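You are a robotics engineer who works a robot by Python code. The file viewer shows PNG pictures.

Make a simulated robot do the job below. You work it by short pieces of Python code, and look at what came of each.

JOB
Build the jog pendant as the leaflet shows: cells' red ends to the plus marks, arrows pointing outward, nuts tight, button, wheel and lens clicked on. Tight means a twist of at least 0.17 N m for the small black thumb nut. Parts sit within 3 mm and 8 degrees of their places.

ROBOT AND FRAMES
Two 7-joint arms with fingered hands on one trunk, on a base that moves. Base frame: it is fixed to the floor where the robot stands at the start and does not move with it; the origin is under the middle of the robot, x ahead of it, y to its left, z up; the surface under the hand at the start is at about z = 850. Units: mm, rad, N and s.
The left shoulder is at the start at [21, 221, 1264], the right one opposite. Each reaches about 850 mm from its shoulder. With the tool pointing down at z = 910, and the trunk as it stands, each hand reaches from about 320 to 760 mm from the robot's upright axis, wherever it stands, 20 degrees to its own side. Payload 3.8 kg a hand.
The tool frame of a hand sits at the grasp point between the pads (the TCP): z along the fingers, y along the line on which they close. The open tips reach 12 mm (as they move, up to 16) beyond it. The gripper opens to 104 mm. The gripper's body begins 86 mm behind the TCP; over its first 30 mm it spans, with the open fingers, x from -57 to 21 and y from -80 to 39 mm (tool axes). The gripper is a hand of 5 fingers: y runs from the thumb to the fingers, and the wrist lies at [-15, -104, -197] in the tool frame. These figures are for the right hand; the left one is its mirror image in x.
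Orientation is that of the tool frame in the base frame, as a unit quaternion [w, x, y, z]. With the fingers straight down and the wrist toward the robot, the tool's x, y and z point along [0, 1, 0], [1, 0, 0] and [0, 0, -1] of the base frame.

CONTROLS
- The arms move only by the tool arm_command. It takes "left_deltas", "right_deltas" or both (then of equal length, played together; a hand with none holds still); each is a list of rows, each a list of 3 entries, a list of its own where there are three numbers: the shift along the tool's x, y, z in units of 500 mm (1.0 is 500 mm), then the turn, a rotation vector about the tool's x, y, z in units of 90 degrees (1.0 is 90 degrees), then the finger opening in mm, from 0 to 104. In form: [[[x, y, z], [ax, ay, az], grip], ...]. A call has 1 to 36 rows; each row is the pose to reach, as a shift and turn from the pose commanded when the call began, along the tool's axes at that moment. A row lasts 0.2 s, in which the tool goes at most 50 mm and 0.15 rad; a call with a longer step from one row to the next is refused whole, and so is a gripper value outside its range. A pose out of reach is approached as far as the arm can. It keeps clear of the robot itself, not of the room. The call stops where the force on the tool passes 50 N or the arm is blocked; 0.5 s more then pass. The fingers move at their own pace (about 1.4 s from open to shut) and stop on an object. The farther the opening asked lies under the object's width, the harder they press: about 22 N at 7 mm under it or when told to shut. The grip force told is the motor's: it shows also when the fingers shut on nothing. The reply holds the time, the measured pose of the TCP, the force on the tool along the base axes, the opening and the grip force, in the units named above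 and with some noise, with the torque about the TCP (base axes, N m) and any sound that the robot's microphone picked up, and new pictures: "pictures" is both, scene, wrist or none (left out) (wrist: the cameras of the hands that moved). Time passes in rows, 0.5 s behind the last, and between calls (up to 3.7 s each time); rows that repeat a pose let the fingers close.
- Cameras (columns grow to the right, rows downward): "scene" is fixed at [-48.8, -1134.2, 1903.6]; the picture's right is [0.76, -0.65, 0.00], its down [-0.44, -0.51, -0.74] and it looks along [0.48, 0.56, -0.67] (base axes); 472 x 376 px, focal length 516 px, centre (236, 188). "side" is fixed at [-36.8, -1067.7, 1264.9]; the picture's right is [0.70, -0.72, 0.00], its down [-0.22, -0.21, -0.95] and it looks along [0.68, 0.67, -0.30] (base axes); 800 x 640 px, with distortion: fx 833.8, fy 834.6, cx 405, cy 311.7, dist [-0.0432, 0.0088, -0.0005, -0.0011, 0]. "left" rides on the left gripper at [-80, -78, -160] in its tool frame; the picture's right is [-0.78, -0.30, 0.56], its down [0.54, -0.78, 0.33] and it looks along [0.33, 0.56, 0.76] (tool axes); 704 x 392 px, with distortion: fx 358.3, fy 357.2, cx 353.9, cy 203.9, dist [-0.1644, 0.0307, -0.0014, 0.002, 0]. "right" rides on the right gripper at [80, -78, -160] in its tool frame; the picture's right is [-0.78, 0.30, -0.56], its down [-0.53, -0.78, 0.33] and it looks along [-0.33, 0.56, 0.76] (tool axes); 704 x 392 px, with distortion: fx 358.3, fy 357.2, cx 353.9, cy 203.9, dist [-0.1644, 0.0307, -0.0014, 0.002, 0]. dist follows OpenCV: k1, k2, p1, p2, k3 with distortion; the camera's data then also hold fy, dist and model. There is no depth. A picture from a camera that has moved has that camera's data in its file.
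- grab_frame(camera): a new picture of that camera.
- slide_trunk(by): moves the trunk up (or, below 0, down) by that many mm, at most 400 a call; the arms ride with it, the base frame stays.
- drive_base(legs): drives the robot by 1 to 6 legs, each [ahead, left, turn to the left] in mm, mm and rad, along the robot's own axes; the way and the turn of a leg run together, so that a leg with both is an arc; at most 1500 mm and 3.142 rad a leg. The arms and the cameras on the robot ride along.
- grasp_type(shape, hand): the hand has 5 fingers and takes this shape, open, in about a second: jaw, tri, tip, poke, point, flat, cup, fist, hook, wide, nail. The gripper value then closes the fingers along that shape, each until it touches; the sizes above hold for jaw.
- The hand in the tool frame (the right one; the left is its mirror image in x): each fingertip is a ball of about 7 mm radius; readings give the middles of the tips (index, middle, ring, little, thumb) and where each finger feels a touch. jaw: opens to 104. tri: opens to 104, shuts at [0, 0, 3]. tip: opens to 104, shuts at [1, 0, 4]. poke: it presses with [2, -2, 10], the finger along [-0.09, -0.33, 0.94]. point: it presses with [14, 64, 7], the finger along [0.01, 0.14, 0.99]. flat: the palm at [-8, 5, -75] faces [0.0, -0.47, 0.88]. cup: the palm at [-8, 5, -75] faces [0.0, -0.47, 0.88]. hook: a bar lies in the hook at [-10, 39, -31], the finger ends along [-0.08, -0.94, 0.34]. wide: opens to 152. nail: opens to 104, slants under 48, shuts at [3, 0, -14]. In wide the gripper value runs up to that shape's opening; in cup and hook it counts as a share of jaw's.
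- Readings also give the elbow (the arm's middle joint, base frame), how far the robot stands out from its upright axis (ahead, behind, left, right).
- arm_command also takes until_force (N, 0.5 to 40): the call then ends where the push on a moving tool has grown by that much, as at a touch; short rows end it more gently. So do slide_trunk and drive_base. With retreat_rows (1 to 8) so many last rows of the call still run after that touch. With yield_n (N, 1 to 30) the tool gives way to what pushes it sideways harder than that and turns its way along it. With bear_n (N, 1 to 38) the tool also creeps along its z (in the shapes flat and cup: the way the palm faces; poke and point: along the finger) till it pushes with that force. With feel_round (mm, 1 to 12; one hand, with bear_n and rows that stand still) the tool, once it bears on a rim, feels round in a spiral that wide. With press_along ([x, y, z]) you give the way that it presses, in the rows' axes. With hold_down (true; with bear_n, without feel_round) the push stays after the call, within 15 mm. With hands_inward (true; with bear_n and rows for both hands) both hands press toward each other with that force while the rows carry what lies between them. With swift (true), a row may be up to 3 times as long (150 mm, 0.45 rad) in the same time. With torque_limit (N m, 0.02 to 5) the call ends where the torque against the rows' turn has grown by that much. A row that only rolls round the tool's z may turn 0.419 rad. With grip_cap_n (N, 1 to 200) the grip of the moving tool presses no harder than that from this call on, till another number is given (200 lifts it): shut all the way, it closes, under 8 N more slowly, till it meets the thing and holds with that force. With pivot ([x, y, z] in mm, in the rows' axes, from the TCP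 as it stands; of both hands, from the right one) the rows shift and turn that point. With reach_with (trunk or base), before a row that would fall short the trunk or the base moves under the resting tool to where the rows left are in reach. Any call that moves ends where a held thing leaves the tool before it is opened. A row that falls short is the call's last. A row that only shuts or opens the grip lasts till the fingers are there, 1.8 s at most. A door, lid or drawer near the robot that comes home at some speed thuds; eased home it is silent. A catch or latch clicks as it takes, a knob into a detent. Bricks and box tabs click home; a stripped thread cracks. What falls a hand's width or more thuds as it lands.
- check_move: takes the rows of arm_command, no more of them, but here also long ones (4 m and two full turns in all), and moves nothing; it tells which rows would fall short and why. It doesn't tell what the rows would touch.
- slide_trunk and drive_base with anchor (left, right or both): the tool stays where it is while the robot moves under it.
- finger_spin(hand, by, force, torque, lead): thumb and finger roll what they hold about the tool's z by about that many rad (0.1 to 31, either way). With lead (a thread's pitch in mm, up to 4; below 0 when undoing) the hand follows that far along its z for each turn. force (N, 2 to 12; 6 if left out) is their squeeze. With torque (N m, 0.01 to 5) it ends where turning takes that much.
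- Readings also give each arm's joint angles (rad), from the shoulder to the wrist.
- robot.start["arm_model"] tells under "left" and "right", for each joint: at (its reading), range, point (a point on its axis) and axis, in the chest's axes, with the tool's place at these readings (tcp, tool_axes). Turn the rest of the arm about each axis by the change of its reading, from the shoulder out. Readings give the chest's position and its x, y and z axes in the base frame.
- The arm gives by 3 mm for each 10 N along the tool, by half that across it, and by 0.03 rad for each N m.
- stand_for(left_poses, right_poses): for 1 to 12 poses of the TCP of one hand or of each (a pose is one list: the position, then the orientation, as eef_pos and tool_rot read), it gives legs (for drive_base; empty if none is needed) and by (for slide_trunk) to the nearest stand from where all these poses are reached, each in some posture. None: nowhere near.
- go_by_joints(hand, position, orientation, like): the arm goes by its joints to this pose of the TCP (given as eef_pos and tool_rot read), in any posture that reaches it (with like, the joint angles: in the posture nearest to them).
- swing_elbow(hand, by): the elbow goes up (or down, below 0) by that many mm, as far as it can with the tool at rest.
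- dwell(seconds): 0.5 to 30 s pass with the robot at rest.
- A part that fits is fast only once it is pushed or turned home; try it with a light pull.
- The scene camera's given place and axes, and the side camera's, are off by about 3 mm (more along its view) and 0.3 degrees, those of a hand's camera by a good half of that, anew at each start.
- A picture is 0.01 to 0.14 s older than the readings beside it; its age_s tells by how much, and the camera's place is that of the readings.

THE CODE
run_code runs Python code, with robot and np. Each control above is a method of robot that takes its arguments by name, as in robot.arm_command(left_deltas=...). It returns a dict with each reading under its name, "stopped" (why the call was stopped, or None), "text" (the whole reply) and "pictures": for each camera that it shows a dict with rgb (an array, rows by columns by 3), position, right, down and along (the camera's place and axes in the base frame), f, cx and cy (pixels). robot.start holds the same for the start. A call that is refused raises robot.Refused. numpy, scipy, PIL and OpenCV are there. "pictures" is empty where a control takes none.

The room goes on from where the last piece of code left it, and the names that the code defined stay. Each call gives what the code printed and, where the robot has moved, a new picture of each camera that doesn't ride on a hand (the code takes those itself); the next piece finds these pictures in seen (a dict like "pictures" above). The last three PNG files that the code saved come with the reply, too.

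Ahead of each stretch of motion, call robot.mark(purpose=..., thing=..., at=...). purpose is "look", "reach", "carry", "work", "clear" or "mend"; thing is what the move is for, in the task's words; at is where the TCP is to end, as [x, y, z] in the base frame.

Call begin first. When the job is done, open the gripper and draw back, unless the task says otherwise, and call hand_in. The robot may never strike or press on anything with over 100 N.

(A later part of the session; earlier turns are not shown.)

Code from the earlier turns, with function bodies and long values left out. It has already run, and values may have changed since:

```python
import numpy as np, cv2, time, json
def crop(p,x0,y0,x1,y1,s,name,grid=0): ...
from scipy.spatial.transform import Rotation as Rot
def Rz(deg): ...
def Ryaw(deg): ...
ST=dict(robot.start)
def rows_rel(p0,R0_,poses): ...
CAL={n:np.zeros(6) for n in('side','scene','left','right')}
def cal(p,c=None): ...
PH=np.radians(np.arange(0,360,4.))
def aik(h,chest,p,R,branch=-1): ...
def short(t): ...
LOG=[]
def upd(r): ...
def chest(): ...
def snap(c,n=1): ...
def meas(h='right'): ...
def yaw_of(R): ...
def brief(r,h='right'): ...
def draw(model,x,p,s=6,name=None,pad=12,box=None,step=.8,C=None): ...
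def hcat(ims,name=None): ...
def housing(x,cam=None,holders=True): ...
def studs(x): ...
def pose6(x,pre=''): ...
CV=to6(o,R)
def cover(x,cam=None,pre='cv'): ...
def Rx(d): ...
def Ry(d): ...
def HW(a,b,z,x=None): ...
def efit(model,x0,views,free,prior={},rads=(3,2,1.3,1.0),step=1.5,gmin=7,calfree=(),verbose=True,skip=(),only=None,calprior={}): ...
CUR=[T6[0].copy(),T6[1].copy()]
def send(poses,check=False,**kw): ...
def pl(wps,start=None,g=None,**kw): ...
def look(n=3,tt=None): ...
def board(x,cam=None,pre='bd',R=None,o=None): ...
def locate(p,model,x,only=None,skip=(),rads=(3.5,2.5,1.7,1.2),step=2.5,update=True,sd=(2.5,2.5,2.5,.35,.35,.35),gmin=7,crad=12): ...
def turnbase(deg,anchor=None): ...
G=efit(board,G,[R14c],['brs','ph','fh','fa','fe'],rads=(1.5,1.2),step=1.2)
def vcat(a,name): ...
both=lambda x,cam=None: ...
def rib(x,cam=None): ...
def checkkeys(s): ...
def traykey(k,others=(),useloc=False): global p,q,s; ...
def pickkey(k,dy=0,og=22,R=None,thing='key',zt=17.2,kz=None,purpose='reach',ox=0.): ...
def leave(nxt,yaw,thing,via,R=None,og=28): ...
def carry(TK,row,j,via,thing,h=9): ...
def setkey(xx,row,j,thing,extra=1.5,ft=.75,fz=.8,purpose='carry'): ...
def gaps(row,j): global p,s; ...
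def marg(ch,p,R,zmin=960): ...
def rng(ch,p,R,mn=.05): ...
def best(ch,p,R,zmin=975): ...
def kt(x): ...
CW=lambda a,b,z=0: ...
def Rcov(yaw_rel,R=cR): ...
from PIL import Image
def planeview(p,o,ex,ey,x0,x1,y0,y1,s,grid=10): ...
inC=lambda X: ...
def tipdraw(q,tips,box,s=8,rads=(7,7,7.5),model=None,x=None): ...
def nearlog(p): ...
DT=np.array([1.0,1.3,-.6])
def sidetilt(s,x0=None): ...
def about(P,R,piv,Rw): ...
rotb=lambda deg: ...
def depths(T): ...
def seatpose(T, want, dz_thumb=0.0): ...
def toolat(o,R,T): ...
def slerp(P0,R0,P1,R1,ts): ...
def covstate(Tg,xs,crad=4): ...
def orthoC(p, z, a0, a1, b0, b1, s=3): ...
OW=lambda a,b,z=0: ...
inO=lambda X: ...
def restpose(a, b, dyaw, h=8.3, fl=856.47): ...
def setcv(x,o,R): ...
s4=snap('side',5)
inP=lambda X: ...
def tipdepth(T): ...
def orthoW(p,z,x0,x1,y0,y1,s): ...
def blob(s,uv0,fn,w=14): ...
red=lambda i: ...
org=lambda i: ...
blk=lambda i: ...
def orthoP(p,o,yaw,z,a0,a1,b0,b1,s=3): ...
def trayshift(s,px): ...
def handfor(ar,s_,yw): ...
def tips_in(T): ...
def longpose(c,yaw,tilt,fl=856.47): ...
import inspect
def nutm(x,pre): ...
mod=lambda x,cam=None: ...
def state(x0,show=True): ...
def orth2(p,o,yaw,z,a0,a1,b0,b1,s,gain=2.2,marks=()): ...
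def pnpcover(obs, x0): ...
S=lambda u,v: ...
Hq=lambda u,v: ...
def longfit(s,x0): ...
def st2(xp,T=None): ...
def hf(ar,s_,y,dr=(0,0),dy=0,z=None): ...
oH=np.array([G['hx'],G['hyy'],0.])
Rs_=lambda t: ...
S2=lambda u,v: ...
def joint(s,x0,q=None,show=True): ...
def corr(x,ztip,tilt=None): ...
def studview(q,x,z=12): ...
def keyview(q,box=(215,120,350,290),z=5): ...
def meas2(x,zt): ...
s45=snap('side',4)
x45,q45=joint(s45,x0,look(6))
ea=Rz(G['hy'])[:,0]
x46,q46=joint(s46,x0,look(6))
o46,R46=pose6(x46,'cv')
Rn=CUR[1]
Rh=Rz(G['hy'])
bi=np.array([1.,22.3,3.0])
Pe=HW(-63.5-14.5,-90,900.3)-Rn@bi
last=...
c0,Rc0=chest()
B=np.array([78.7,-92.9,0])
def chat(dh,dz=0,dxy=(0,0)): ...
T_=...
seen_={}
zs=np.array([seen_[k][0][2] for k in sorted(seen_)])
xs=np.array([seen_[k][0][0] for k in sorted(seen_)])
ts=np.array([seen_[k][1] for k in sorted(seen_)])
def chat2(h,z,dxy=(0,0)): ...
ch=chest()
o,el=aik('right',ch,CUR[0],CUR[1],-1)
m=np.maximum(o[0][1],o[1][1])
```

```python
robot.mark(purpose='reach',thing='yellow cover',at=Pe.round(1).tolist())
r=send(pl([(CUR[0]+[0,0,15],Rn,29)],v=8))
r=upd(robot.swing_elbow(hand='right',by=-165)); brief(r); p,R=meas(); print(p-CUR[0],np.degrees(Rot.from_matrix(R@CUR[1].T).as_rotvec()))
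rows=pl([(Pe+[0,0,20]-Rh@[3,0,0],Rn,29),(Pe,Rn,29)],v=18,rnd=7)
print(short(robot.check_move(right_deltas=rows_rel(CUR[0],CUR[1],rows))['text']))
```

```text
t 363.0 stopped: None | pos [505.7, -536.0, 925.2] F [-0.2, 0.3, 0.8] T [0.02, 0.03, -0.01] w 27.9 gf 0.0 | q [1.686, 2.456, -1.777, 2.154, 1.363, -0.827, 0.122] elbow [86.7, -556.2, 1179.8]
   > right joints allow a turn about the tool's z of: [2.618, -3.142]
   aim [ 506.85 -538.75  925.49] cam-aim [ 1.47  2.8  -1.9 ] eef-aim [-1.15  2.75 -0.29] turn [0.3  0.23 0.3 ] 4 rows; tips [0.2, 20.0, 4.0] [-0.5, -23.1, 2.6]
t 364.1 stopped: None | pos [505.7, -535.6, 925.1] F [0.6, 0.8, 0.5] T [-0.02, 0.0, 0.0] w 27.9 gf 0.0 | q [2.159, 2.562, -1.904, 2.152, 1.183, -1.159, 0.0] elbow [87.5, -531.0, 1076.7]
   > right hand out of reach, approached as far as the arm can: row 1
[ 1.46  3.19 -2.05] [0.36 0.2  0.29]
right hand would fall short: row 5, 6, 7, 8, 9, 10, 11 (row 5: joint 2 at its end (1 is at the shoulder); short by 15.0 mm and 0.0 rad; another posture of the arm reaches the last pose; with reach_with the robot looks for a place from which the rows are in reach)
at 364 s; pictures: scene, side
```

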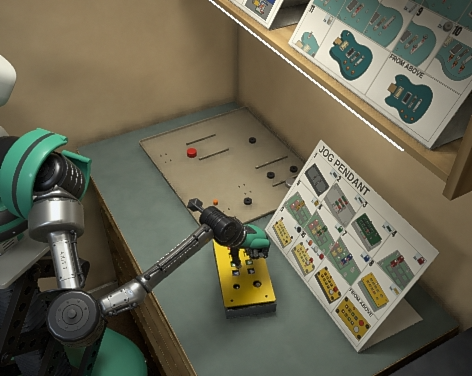

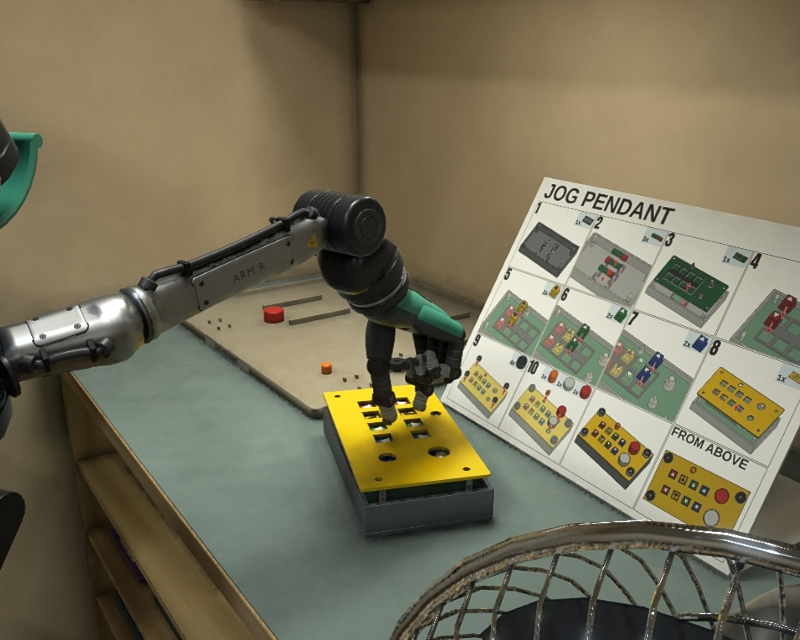

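```python
o,el=aik('right',chest(),CUR[0],CUR[1],-1); qn=np.array(ST['right_joint angles'])
kb=int(np.argmin([np.abs(o[k][0]-qn).sum(1).min() for k in(0,1)])); print('branch',kb)
def mb(ch,p,y,zs=(1080,1130,1180)):
    r_=aik('right',ch,np.array(p,float),Ryaw(y) if np.isscalar(y) else y,-1)
    if r_ is None: return [-1]*len(zs)
    o,el=r_; ok=np.where(np.degrees(PH)<170)[0]; return [o[kb][1][ok[np.argmin(np.abs(el[ok,2]-z))]] for z in zs]
for h,z in[(13,1195),(8,1195),(3,1195),(13,1130),(8,1130),(3,1130),(8,1065),(0,1065)]:
    ch=chat2(h,z); print('heading',h,'z',z,' | '.join('%s '%k+'/'.join('%.2f'%v for v in mb(ch,T_[k],y,(z-110,z-20))) for k,y in[('nudge',3),('sNL',20),('sFL',20),('sNR',20),('whlP',20),('n3',-5),('n4',-5),('lens',10),('wheel',0)]))
```

```text
branch 1
heading 13 z 1195 nudge -0.22/-0.10 | sNL 0.04/0.16 | sFL 0.28/0.28 | sNR 0.30/0.43 | whlP 0.12/0.26 | n3 -0.82/-0.32 | n4 -1.00/-1.00 | lens -1.61/-0.28 | wheel -0.96/-0.35
heading 8 z 1195 nudge -0.09/0.05 | sNL 0.17/0.30 | sFL 0.13/0.32 | sNR 0.40/0.56 | whlP 0.25/0.41 | n3 -0.74/-0.39 | n4 -1.00/-1.00 | lens -1.29/-0.32 | wheel -0.84/-0.32
heading 3 z 1195 nudge 0.06/0.21 | sNL 0.29/0.45 | sFL -0.18/0.37 | sNR 0.20/0.60 | whlP 0.32/0.56 | n3 -1.00/-1.00 | n4 -1.00/-1.00 | lens -1.08/-0.33 | wheel -0.81/-0.33
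heading 13 z 1130 nudge -0.25/-0.23 | sNL 0.01/0.05 | sFL 0.17/0.17 | sNR 0.26/0.33 | whlP 0.09/0.14 | n3 -0.78/-0.30 | n4 -0.70/-0.28 | lens -1.69/-0.48 | wheel -0.93/-0.28
heading 8 z 1130 nudge -0.12/-0.08 | sNL 0.14/0.19 | sFL 0.21/0.21 | sNR 0.37/0.46 | whlP 0.22/0.29 | n3 -0.72/-0.30 | n4 -2.59/-0.51 | lens -1.31/-0.36 | wheel -0.83/-0.29
heading 3 z 1130 nudge 0.02/0.07 | sNL 0.26/0.33 | sFL 0.10/0.25 | sNR 0.35/0.60 | whlP 0.35/0.44 | n3 -0.70/-0.29 | n4 -1.00/-1.00 | lens -1.06/-0.33 | wheel -0.77/-0.29
heading 8 z 1065 nudge -0.11/-0.15 | sNL 0.14/0.13 | sFL 0.15/0.15 | sNR 0.38/0.40 | whlP 0.22/0.22 | n3 -0.65/-0.22 | n4 -2.59/-0.30 | lens -1.23/-0.30 | wheel -0.78/-0.27
heading 0 z 1065 nudge 0.11/0.09 | sNL 0.33/0.35 | sFL -0.05/0.21 | sNR 0.10/0.62 | whlP 0.34/0.44 | n3 -2.73/-0.23 | n4 -1.00/-1.00 | lens -0.85/-0.22 | wheel -0.65/-0.23
at 364 s; pictures: none, as the robot has not moved
```

```python
r=turnbase(-19)
Rn2=CUR[1]; print(CUR[0],yaw_of(Rn2))
for y in(yaw_of(Rn2),0,15):
    R_=Ryaw(y); P_=HW(-78.5,-88,900.3)-R_@bi
    rows=pl([(P_+[0,0,8],R_,29),(P_,R_,29),(P_+Rh@[10,0,0],R_,29)],v=16,rnd=7)
    print(y,short(robot.check_move(right_deltas=rows_rel(CUR[0],CUR[1],rows))['text'])[:250])
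```

```text
t 365.5 stopped: None | pos [339.8, -652.4, 925.2] F [0.9, -0.4, 1.0] T [0.03, 0.0, 0.02] w 27.9 gf 0.1 | q [2.157, 2.56, -1.902, 2.152, 1.185, -1.157, 0.002] elbow [-54.9, -509.2, 1077.0]
   base [78.1, -96.9, 0.068] chest [  73.3  -95.  1197.3] turn [0.27 0.12 0.32] left [261.9, 116.2, 693.2] [-0.3, 0.2, 0.3] [290.0, 386.0, 350.0, 640.0]
[ 340.15 -652.73  925.22] -17.933732172274112
-17.933732172274112 every row is in reach
0 every row is in reach
15 every row is in reach
at 366 s; pictures: scene, side
```

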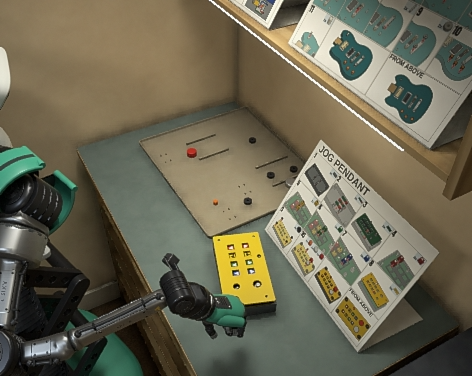

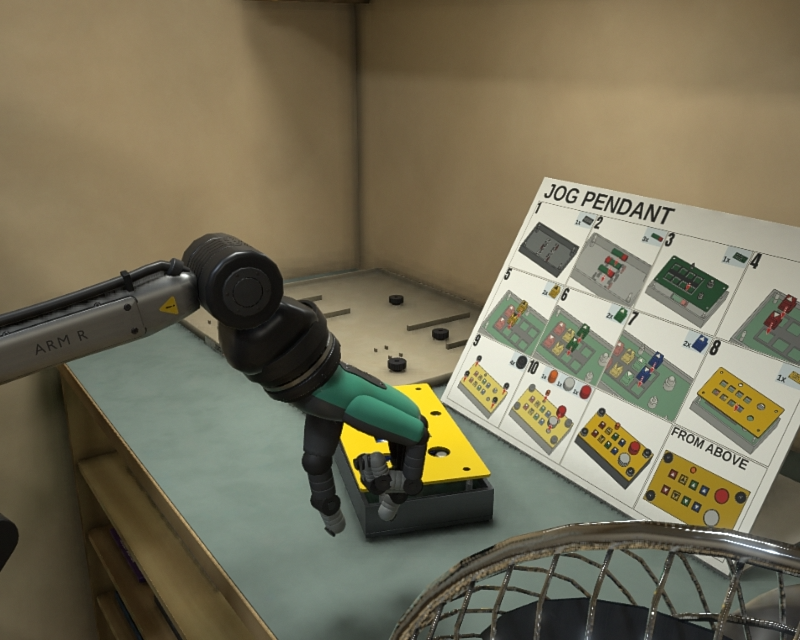

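```python
m=lambda x,cam=None:cover(x,cam)+housing(x,holders=False)
x46b=setcv(x46,o46+Rh@[0,.7,0]-[0,0,.4],R46)
q=locate(look(3),m,x46b,update=True,crad=12); Image.fromarray(draw(m,x46b,q,2)).save('b.png')
Rn=Ryaw(15); Pe=HW(-78.5,-88,900.)-Rn@bi
robot.mark(purpose='reach',thing='yellow cover',at=Pe.round(1).tolist())
rows=pl([(Pe+[0,0,6]-Rh@[8,6,0],Rn,29),(Pe,Rn,29)],v=16,rnd=7)
for p,R,g in rows: print((Rh.T@(p+R@bi-oH)).round(1),end=' ')
```

```text
[v91 n=297 e=0.24]
   cal v91 [ 1.65 -0.58  0.49 -0.18 -0.32 -0.29] sd [0.47 0.5  0.35 0.12 0.11 0.07]
   true-aim [ 0.15 -0.82  0.13] turn [0.17 0.38 0.22]
[ -59.5 -173.   919.8] [ -64.8 -155.9  916.9] [ -70.4 -138.9  913.9] [ -76.2 -122.1  911. ] [ -82.2 -105.4  908. ] [-82.2 -90.9 902.8] [-78.5 -88.  900. ]
at 366 s; pictures: b.png
```

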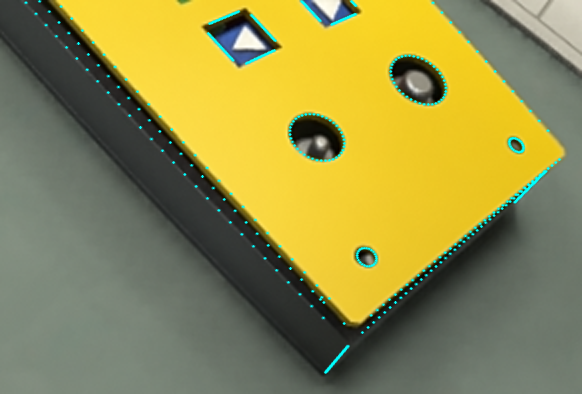

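```python
r=send(rows,check=True); print(r.get('right_touch'))
q47=locate(look(4),m,x46b,update=True,crad=6); Tt=q47['T']
tt=np.array(ST['right_fingertips'])[[0,4]]+DT+[0,0,-.2]; print([(Rh.T@(Tt[0]+Tt[1]@t-oH)).round(1) for t in tt])
s47=snap('side',3)
hcat([draw(m,x46b,q47,2.5,box=(220,40,520,330)),crop(s47,290,380,520,550,4,'t_.jpg')],'a.png');
```

```text
t 367.4 stopped: None | pos [369.2, -571.8, 904.4] F [0.1, 0.5, -0.3] T [-0.03, -0.03, -0.03] w 27.9 gf 0.1 | q [1.899, 2.409, -1.955, 2.154, 1.614, -0.902, -0.525] elbow [-44.5, -544.9, 1139.8]
   > right joints allow a turn about the tool's z of: [2.793, -2.967]
   aim [ 369.92 -574.84  903.  ] cam-aim [0.39 2.18 0.07] eef-aim [-0.72  3.04  1.4 ] turn [0.32 0.07 0.42] 7 rows; tips [0.2, 20.0, 4.0] [-0.5, -23.1, 2.6]
None
 [v92 n=410 e=0.15]
   cal v92 [ 1.95 -0.67  0.25  0.04 -0.41 -0.27] sd [0.33 0.44 0.44 0.1  0.07 0.05]
   true-aim [1.   0.01 0.49] turn [0.1  0.31 0.36]
[array([-78.6, -88. , 900.2]), array([-107.9, -119.6,  901.8])]
at 367 s; pictures: scene, side, a.png
```

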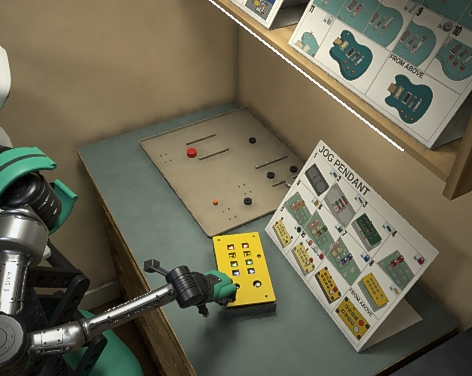

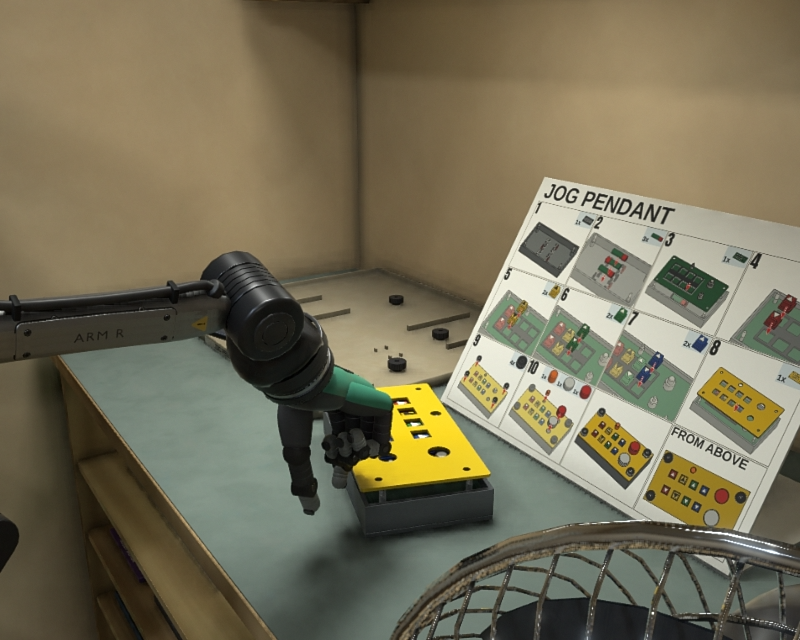

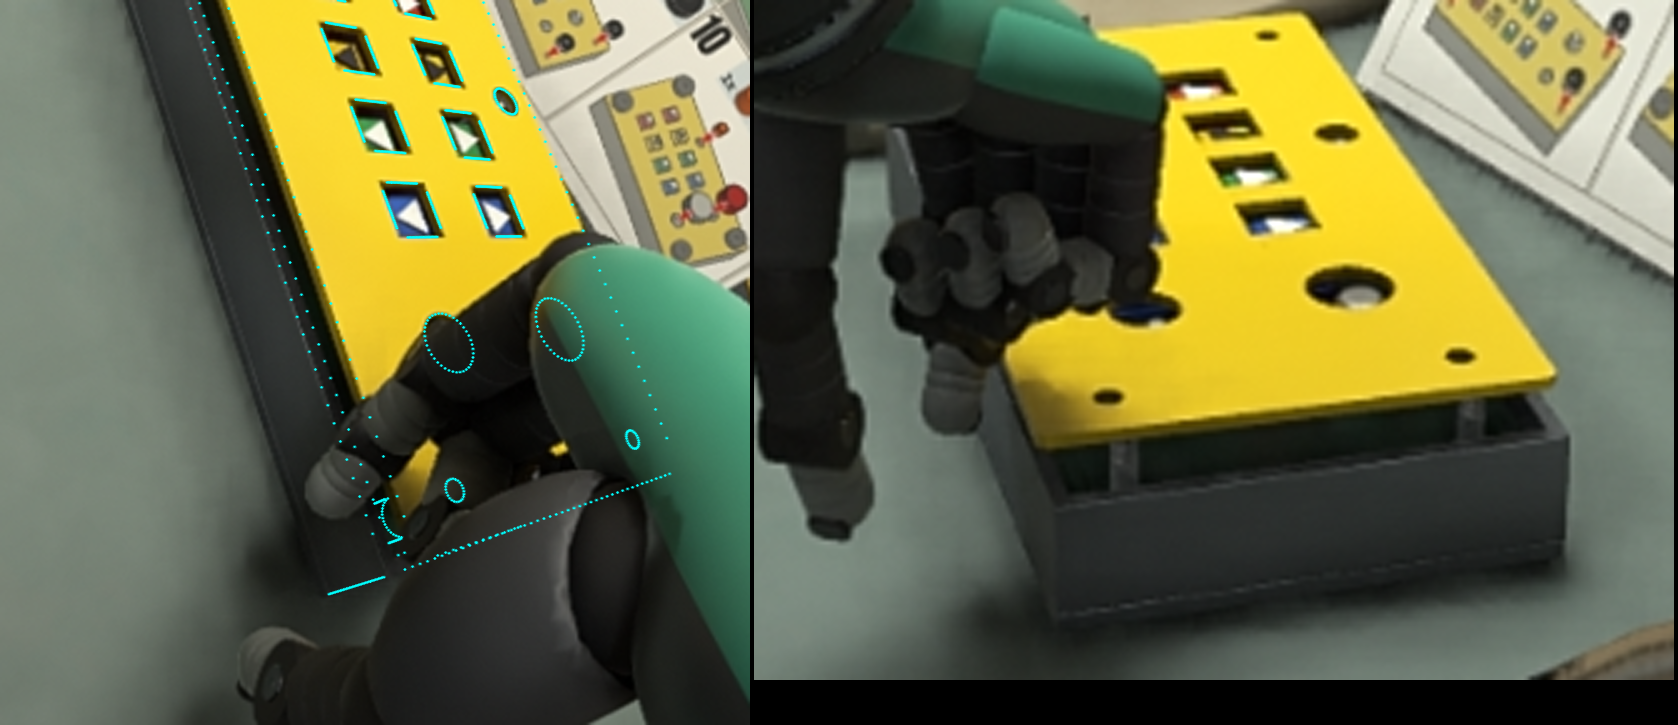

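```python
P0_=CUR[0].copy()
robot.mark(purpose='work',thing='yellow cover',at=(P0_+9.5*ea).round(1).tolist())
rows=[(P0_+ea*d,Rn,29) for d in[2,4,5,5.75,6.5,7.25,8,8.75,9.5,9.5]]
r=send(rows,until_force=3.5); print(r.get('right_touch'))
s48=snap('side',4); q48=look(3)
hcat([crop(q48,220,0,520,330,2,'t_.jpg'),crop(s48,290,380,520,550,4,'t_.jpg')],'a.png');
```

```text
t 369.5 stopped: None | pos [378.2, -577.8, 901.5] F [0.1, -0.5, -0.4] T [0.01, 0.03, -0.01] w 27.9 gf 0.0 | q [1.906, 2.375, -1.96, 2.122, 1.62, -0.899, -0.524] elbow [-36.4, -548.8, 1138.5]
   > right joints allow a turn about the tool's z of: [2.793, -2.967]
   aim [ 379.08 -579.7   903.49] cam-aim [-1.34  0.81 -0.68] eef-aim [-0.88  1.9  -1.99] turn [0.18 0.07 0.35] 10 rows; tips [0.2, 20.0, 4.0] [-0.5, -23.1, 2.6]
None
at 370 s; pictures: scene, side, a.png
```

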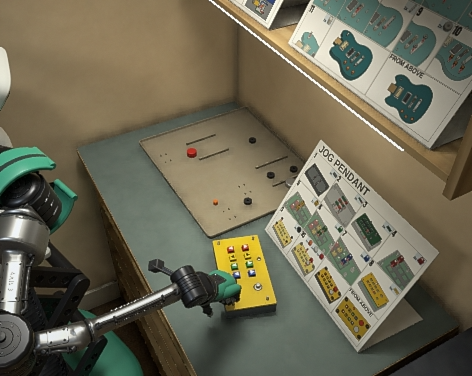

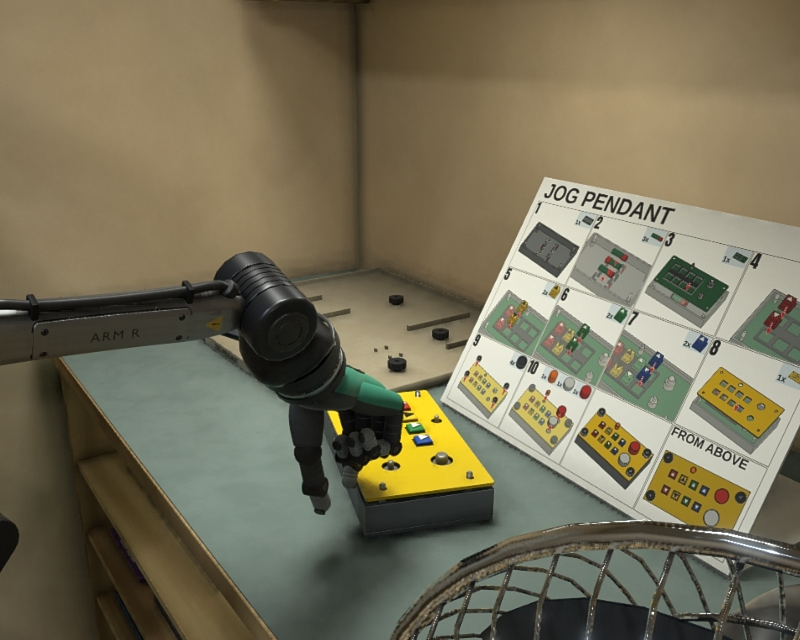

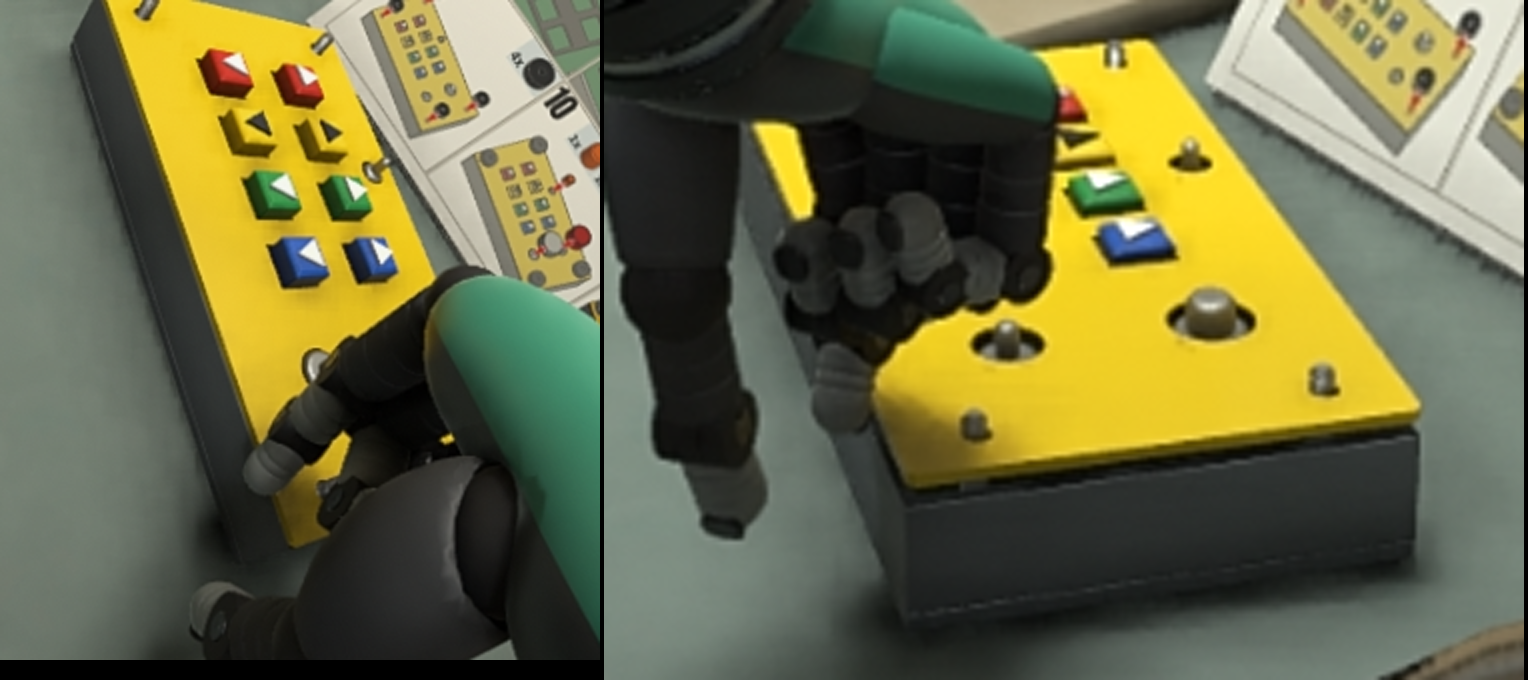

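```python
x0=setcv(x46,HW(0,0,890),Rz(G['hy'])@Rx(-1.2))
x48=efit(cover,x0,[s48],['cvz','cvrx','cvry'],rads=(3,2,1.3),step=2,skip=('khole',))
q48=locate(look(5),lambda x,cam=None:housing(x,holders=False)+[dict(p,edges='') if p['k']=='box' else p for p in cover(x)[:1]],x48,update=False,crad=4)
nm=q48['name']
x48,C=efit(m,x48,[s48,q48],['cv'+k for k in CV],rads=(2.5,1.5,1),step=1.5,calfree=(nm,),skip=('khole',),calprior={nm:(CAL[nm].copy(),(5,5,5,1,1,1))}); CAL[nm]=C[nm]; q48=cal(q48)
o_,R_=pose6(x48,'cv'); print([(Rh.T@(o_+R_@[a,b,-3]-HW(a,b,884.6))).round(2).tolist() for a,b in studs(G)+[(26,-57),(-24,-57),(47,28)]])
hcat([draw(m,x48,q48,2.5,box=(220,0,520,330)),crop(s48,350,440,500,520,7,'t_.jpg')],'a.png');
```

```text
cvz=892.20(0.09) cvrx=0.18(0.05) cvry=0.32(0.12) [side n=244 e=0.30]
 [v93 n=65 e=0.27]
   cal v93 [-0.69 -0.35 -1.18  0.09 -0.    0.26] sd [1.32 1.82 2.22 0.28 0.29 0.1 ]
   true-aim [-0.71  1.25  0.6 ] turn [ 0.21 -0.1  -0.15]
cvx=501.72(0.60) cvy=-535.27(0.51) cvz=893.74(0.42) cvyaw=-30.62(0.08) cvrx=0.05(0.05) cvry=0.62(0.11) [side n=407 e=0.16] [v93 n=167 e=0.16]
   cal v93 [-0.12  0.87 -6.56 -0.18  0.28 -0.07] sd [0.7  0.96 1.34 0.22 0.12 0.07]
[[-0.96, -2.89, 5.73], [-0.95, -3.3, 6.72], [-0.1, -2.91, 5.61], [-0.09, -3.28, 6.49], [-0.27, -2.98, 5.8], [-0.27, -3.2, 6.34], [-0.65, -2.89, 5.65]]
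at 370 s; pictures: a.png
```

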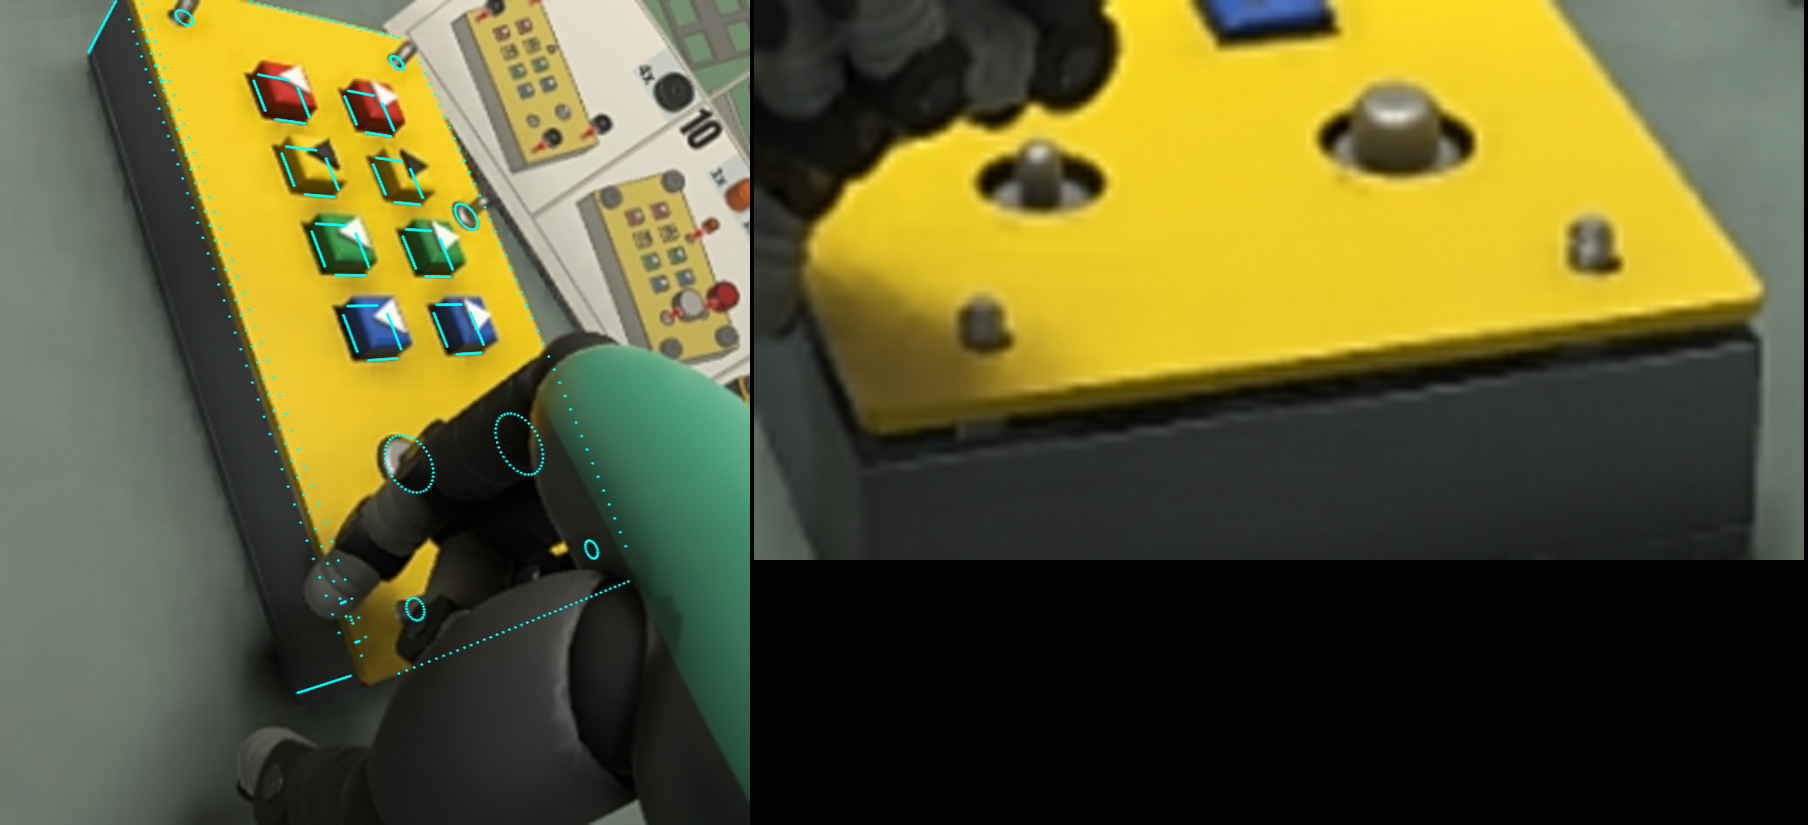

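```python
for z0,rx0,ry0 in[(890,-1.2,0),(891,-1.2,.5),(890.5,-1.5,.5),(891.5,-.8,.5)]:
    x0=setcv(x46,HW(0,0,z0),Rz(G['hy'])@Rx(rx0)@Ry(ry0))
    x48=efit(cover,x0,[s48],['cv'+k for k in CV],rads=(1.5,1.2,1),step=1.5,skip=('khole','shole'),prior={'cvx':.4,'cvy':.4,'cvyaw':.2})
o_,R_=pose6(x48,'cv'); print([(Rh.T@(o_+R_@[a,b,-3]-HW(a,b,884.6))).round(2).tolist() for a,b in studs(G)+[(26,-57),(-24,-57),(47,28)]])
s48=snap('side',12); mm=lambda x,cam=None:cover(x)+board(x)
vcat([draw(mm,x48,s48,12,box=(375,445,465,480)),(255*(crop(s48,375,445,465,480,12,'t_.jpg')/255.)**.7).astype(np.uint8),draw(mm,x48,s48,6,box=(350,380,510,520))],'a.png')
```

```text
cvx=503.94(0.30) cvy=-533.25(0.28) cvz=892.29(0.22) cvyaw=-30.74(0.10) cvrx=0.18(0.06) cvry=0.51(0.13) [side n=222 e=0.13]
cvx=503.95(0.30) cvy=-533.26(0.28) cvz=892.28(0.22) cvyaw=-30.75(0.10) cvrx=0.17(0.06) cvry=0.49(0.13) [side n=223 e=0.14]
cvx=504.17(0.30) cvy=-533.32(0.29) cvz=890.72(0.24) cvyaw=-31.02(0.12) cvrx=-1.43(0.09) cvry=0.41(0.17) [side n=184 e=0.22]
cvx=503.94(0.30) cvy=-533.26(0.28) cvz=892.28(0.22) cvyaw=-30.75(0.10) cvrx=0.17(0.06) cvry=0.50(0.13) [side n=224 e=0.13]
[[0.15, -0.13, 4.58], [0.15, -0.33, 5.38], [0.56, -0.14, 4.03], [0.56, -0.32, 4.75], [0.48, -0.17, 4.28], [0.48, -0.28, 4.72], [0.29, -0.12, 4.36]]
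at 370 s; pictures: a.png
```

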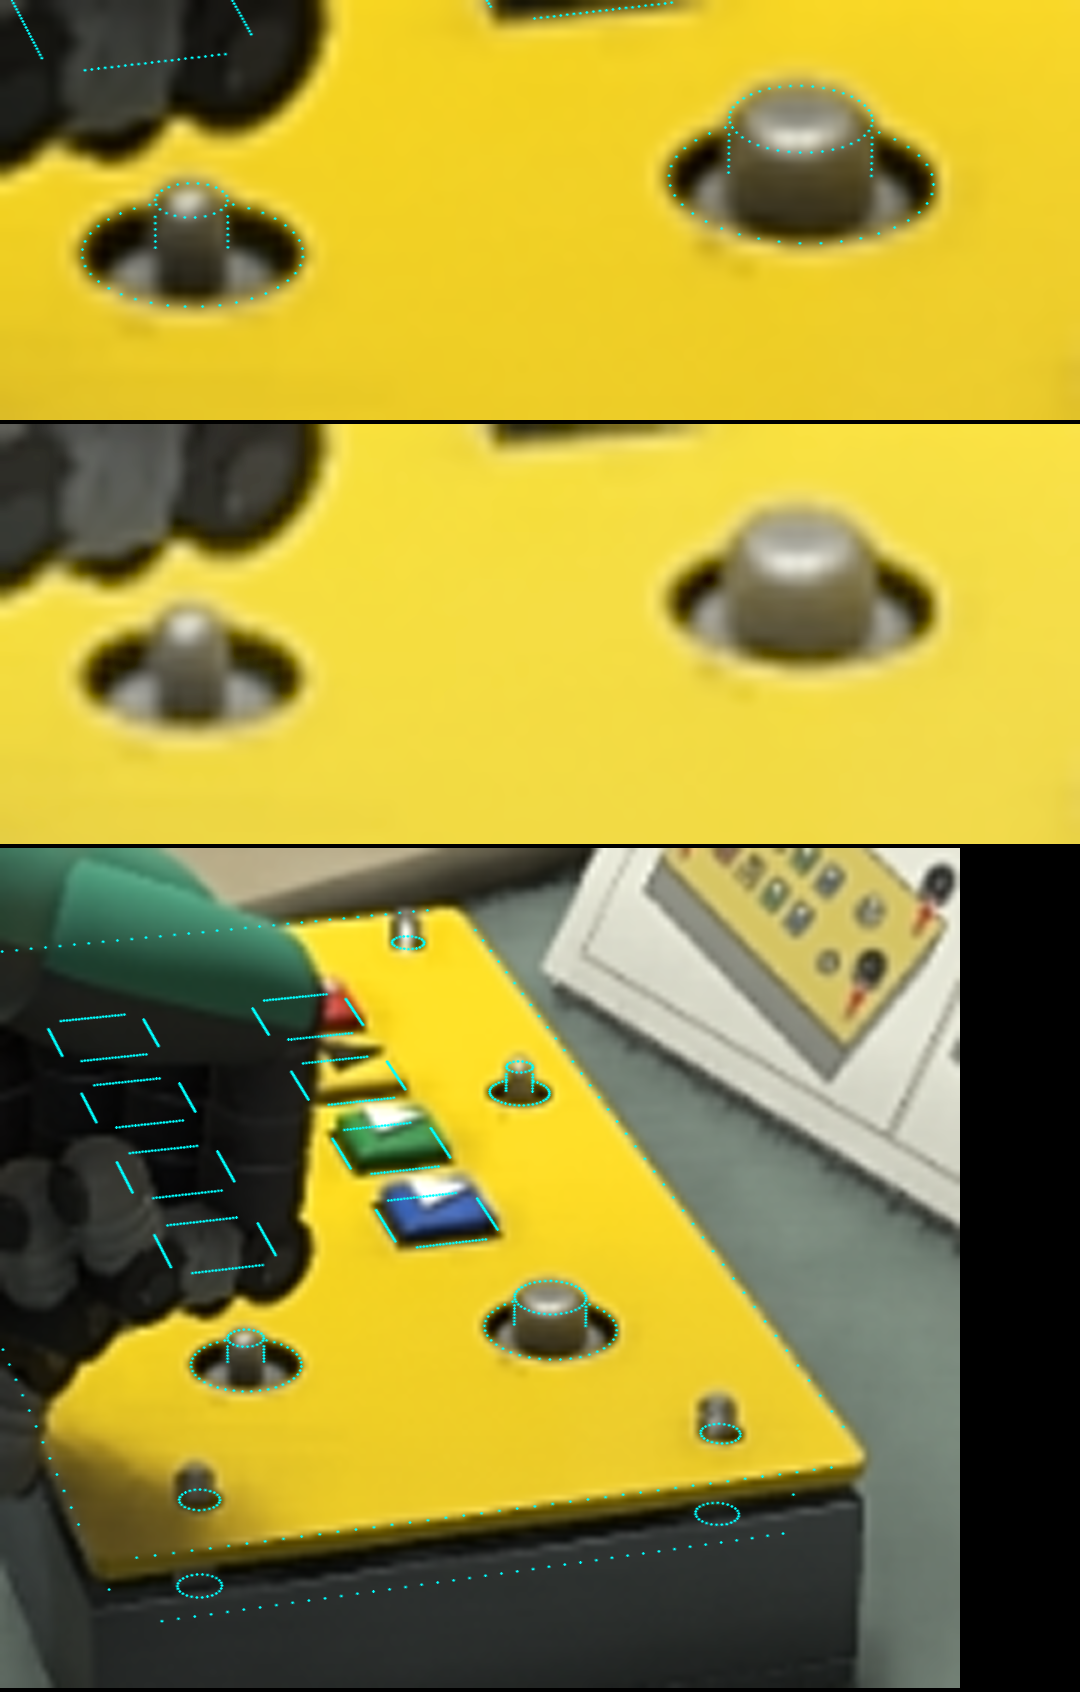

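```python
q48b=look(12)
vcat([hcat([(255*(crop(q48b,270,0,430,150,6,'t_.jpg')/255.)**.7).astype(np.uint8),(255*(crop(q48b,360,50,440,215,5,'t_.jpg')/255.)**.7).astype(np.uint8)])],'a.png')
Image.fromarray((255*(crop(q48b,250,0,400,290,3.3,'t_.jpg')/255.)**.45).astype(np.uint8)).save('b.png')
crop(s48,440,310,760,540,4.5,'c.png');
```

```text
at 370 s; pictures: a.png, b.png, c.png
```

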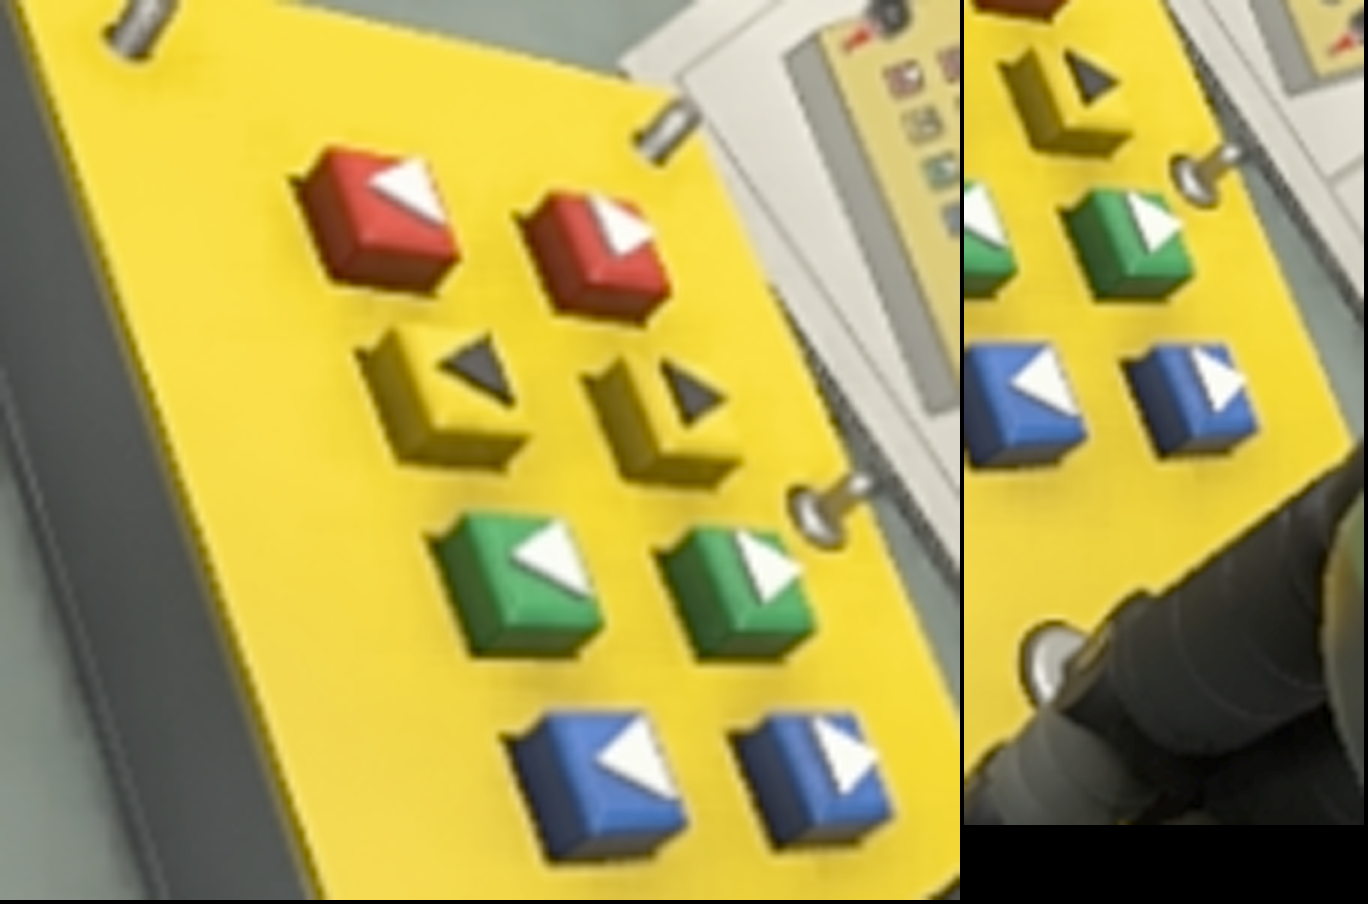

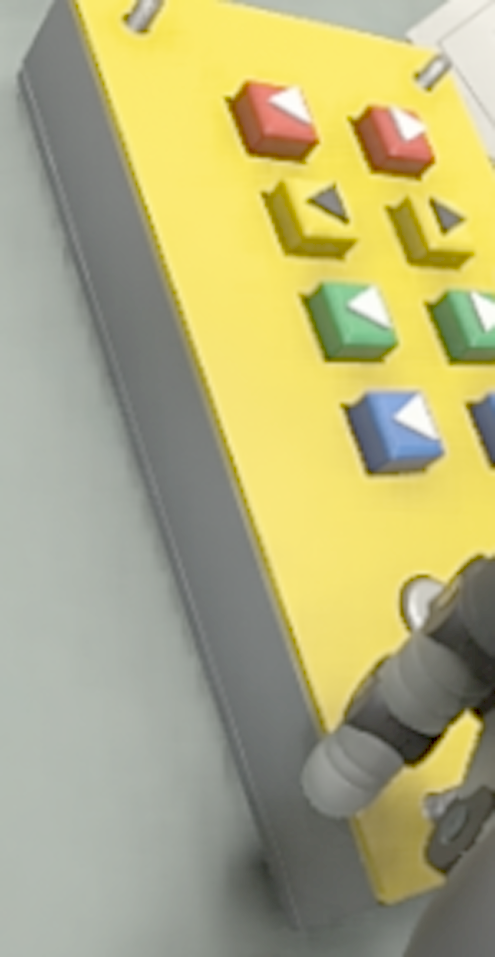

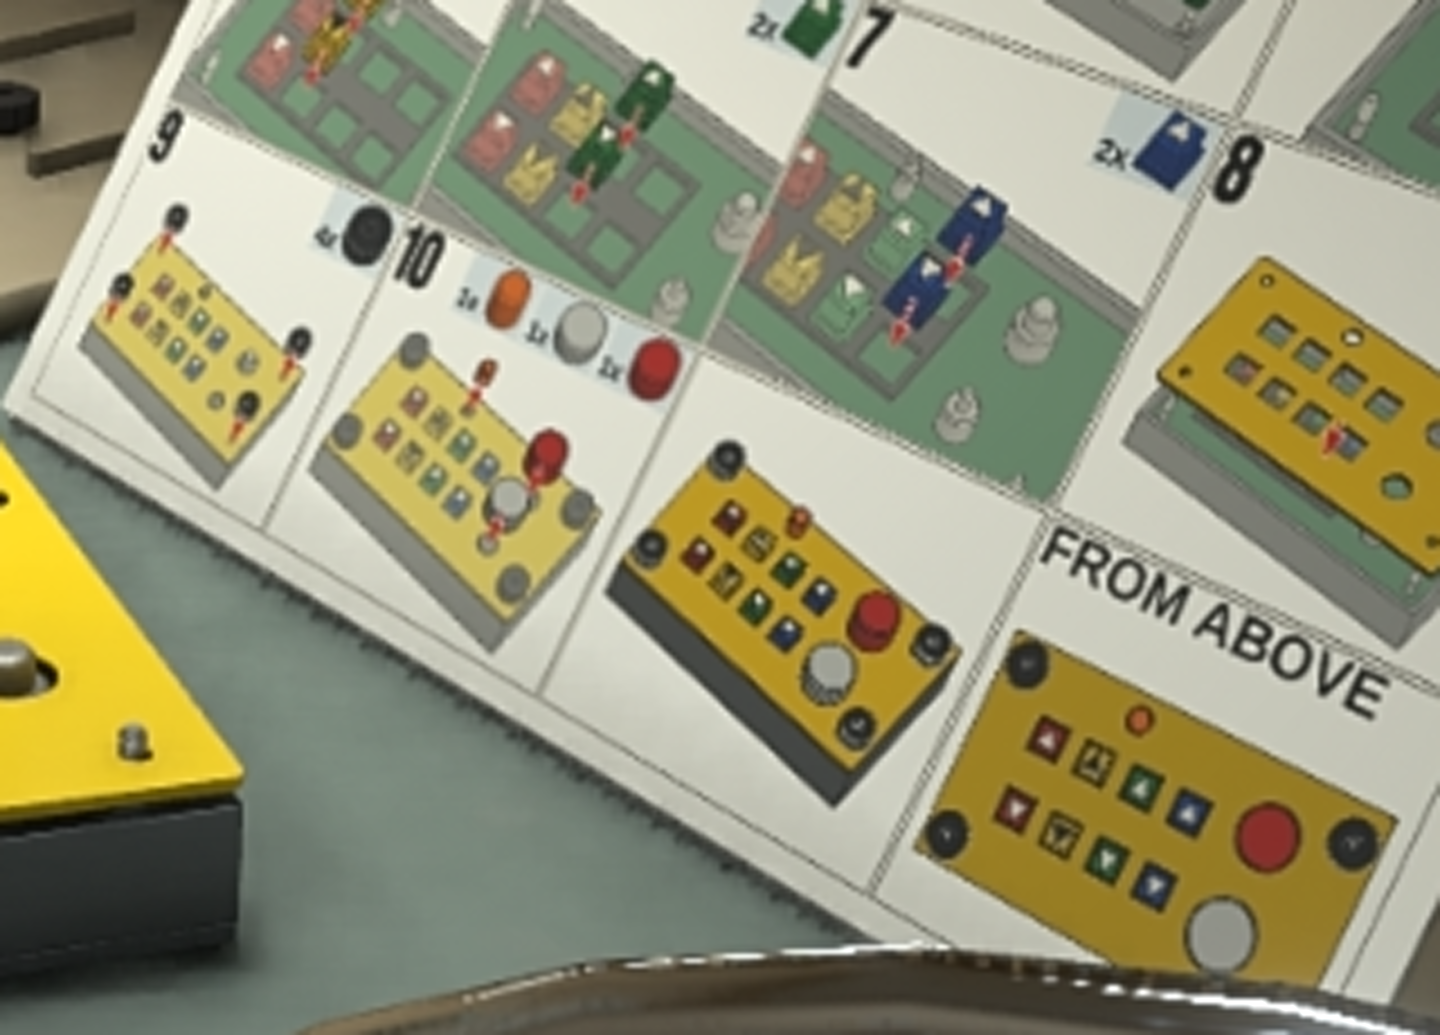

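```python
sc=snap('scene',8)
hcat([crop(sc,130,95,320,245,5,'t_.jpg',10)],'a.png')
s_=s4; crop(s45,155,255,480,425,4.5,'b.png',20)
hcat([crop(q45,0,0,310,130,4,'t_.jpg',20)],'c.png');
```

```text
at 370 s; pictures: a.png, b.png, c.png
```

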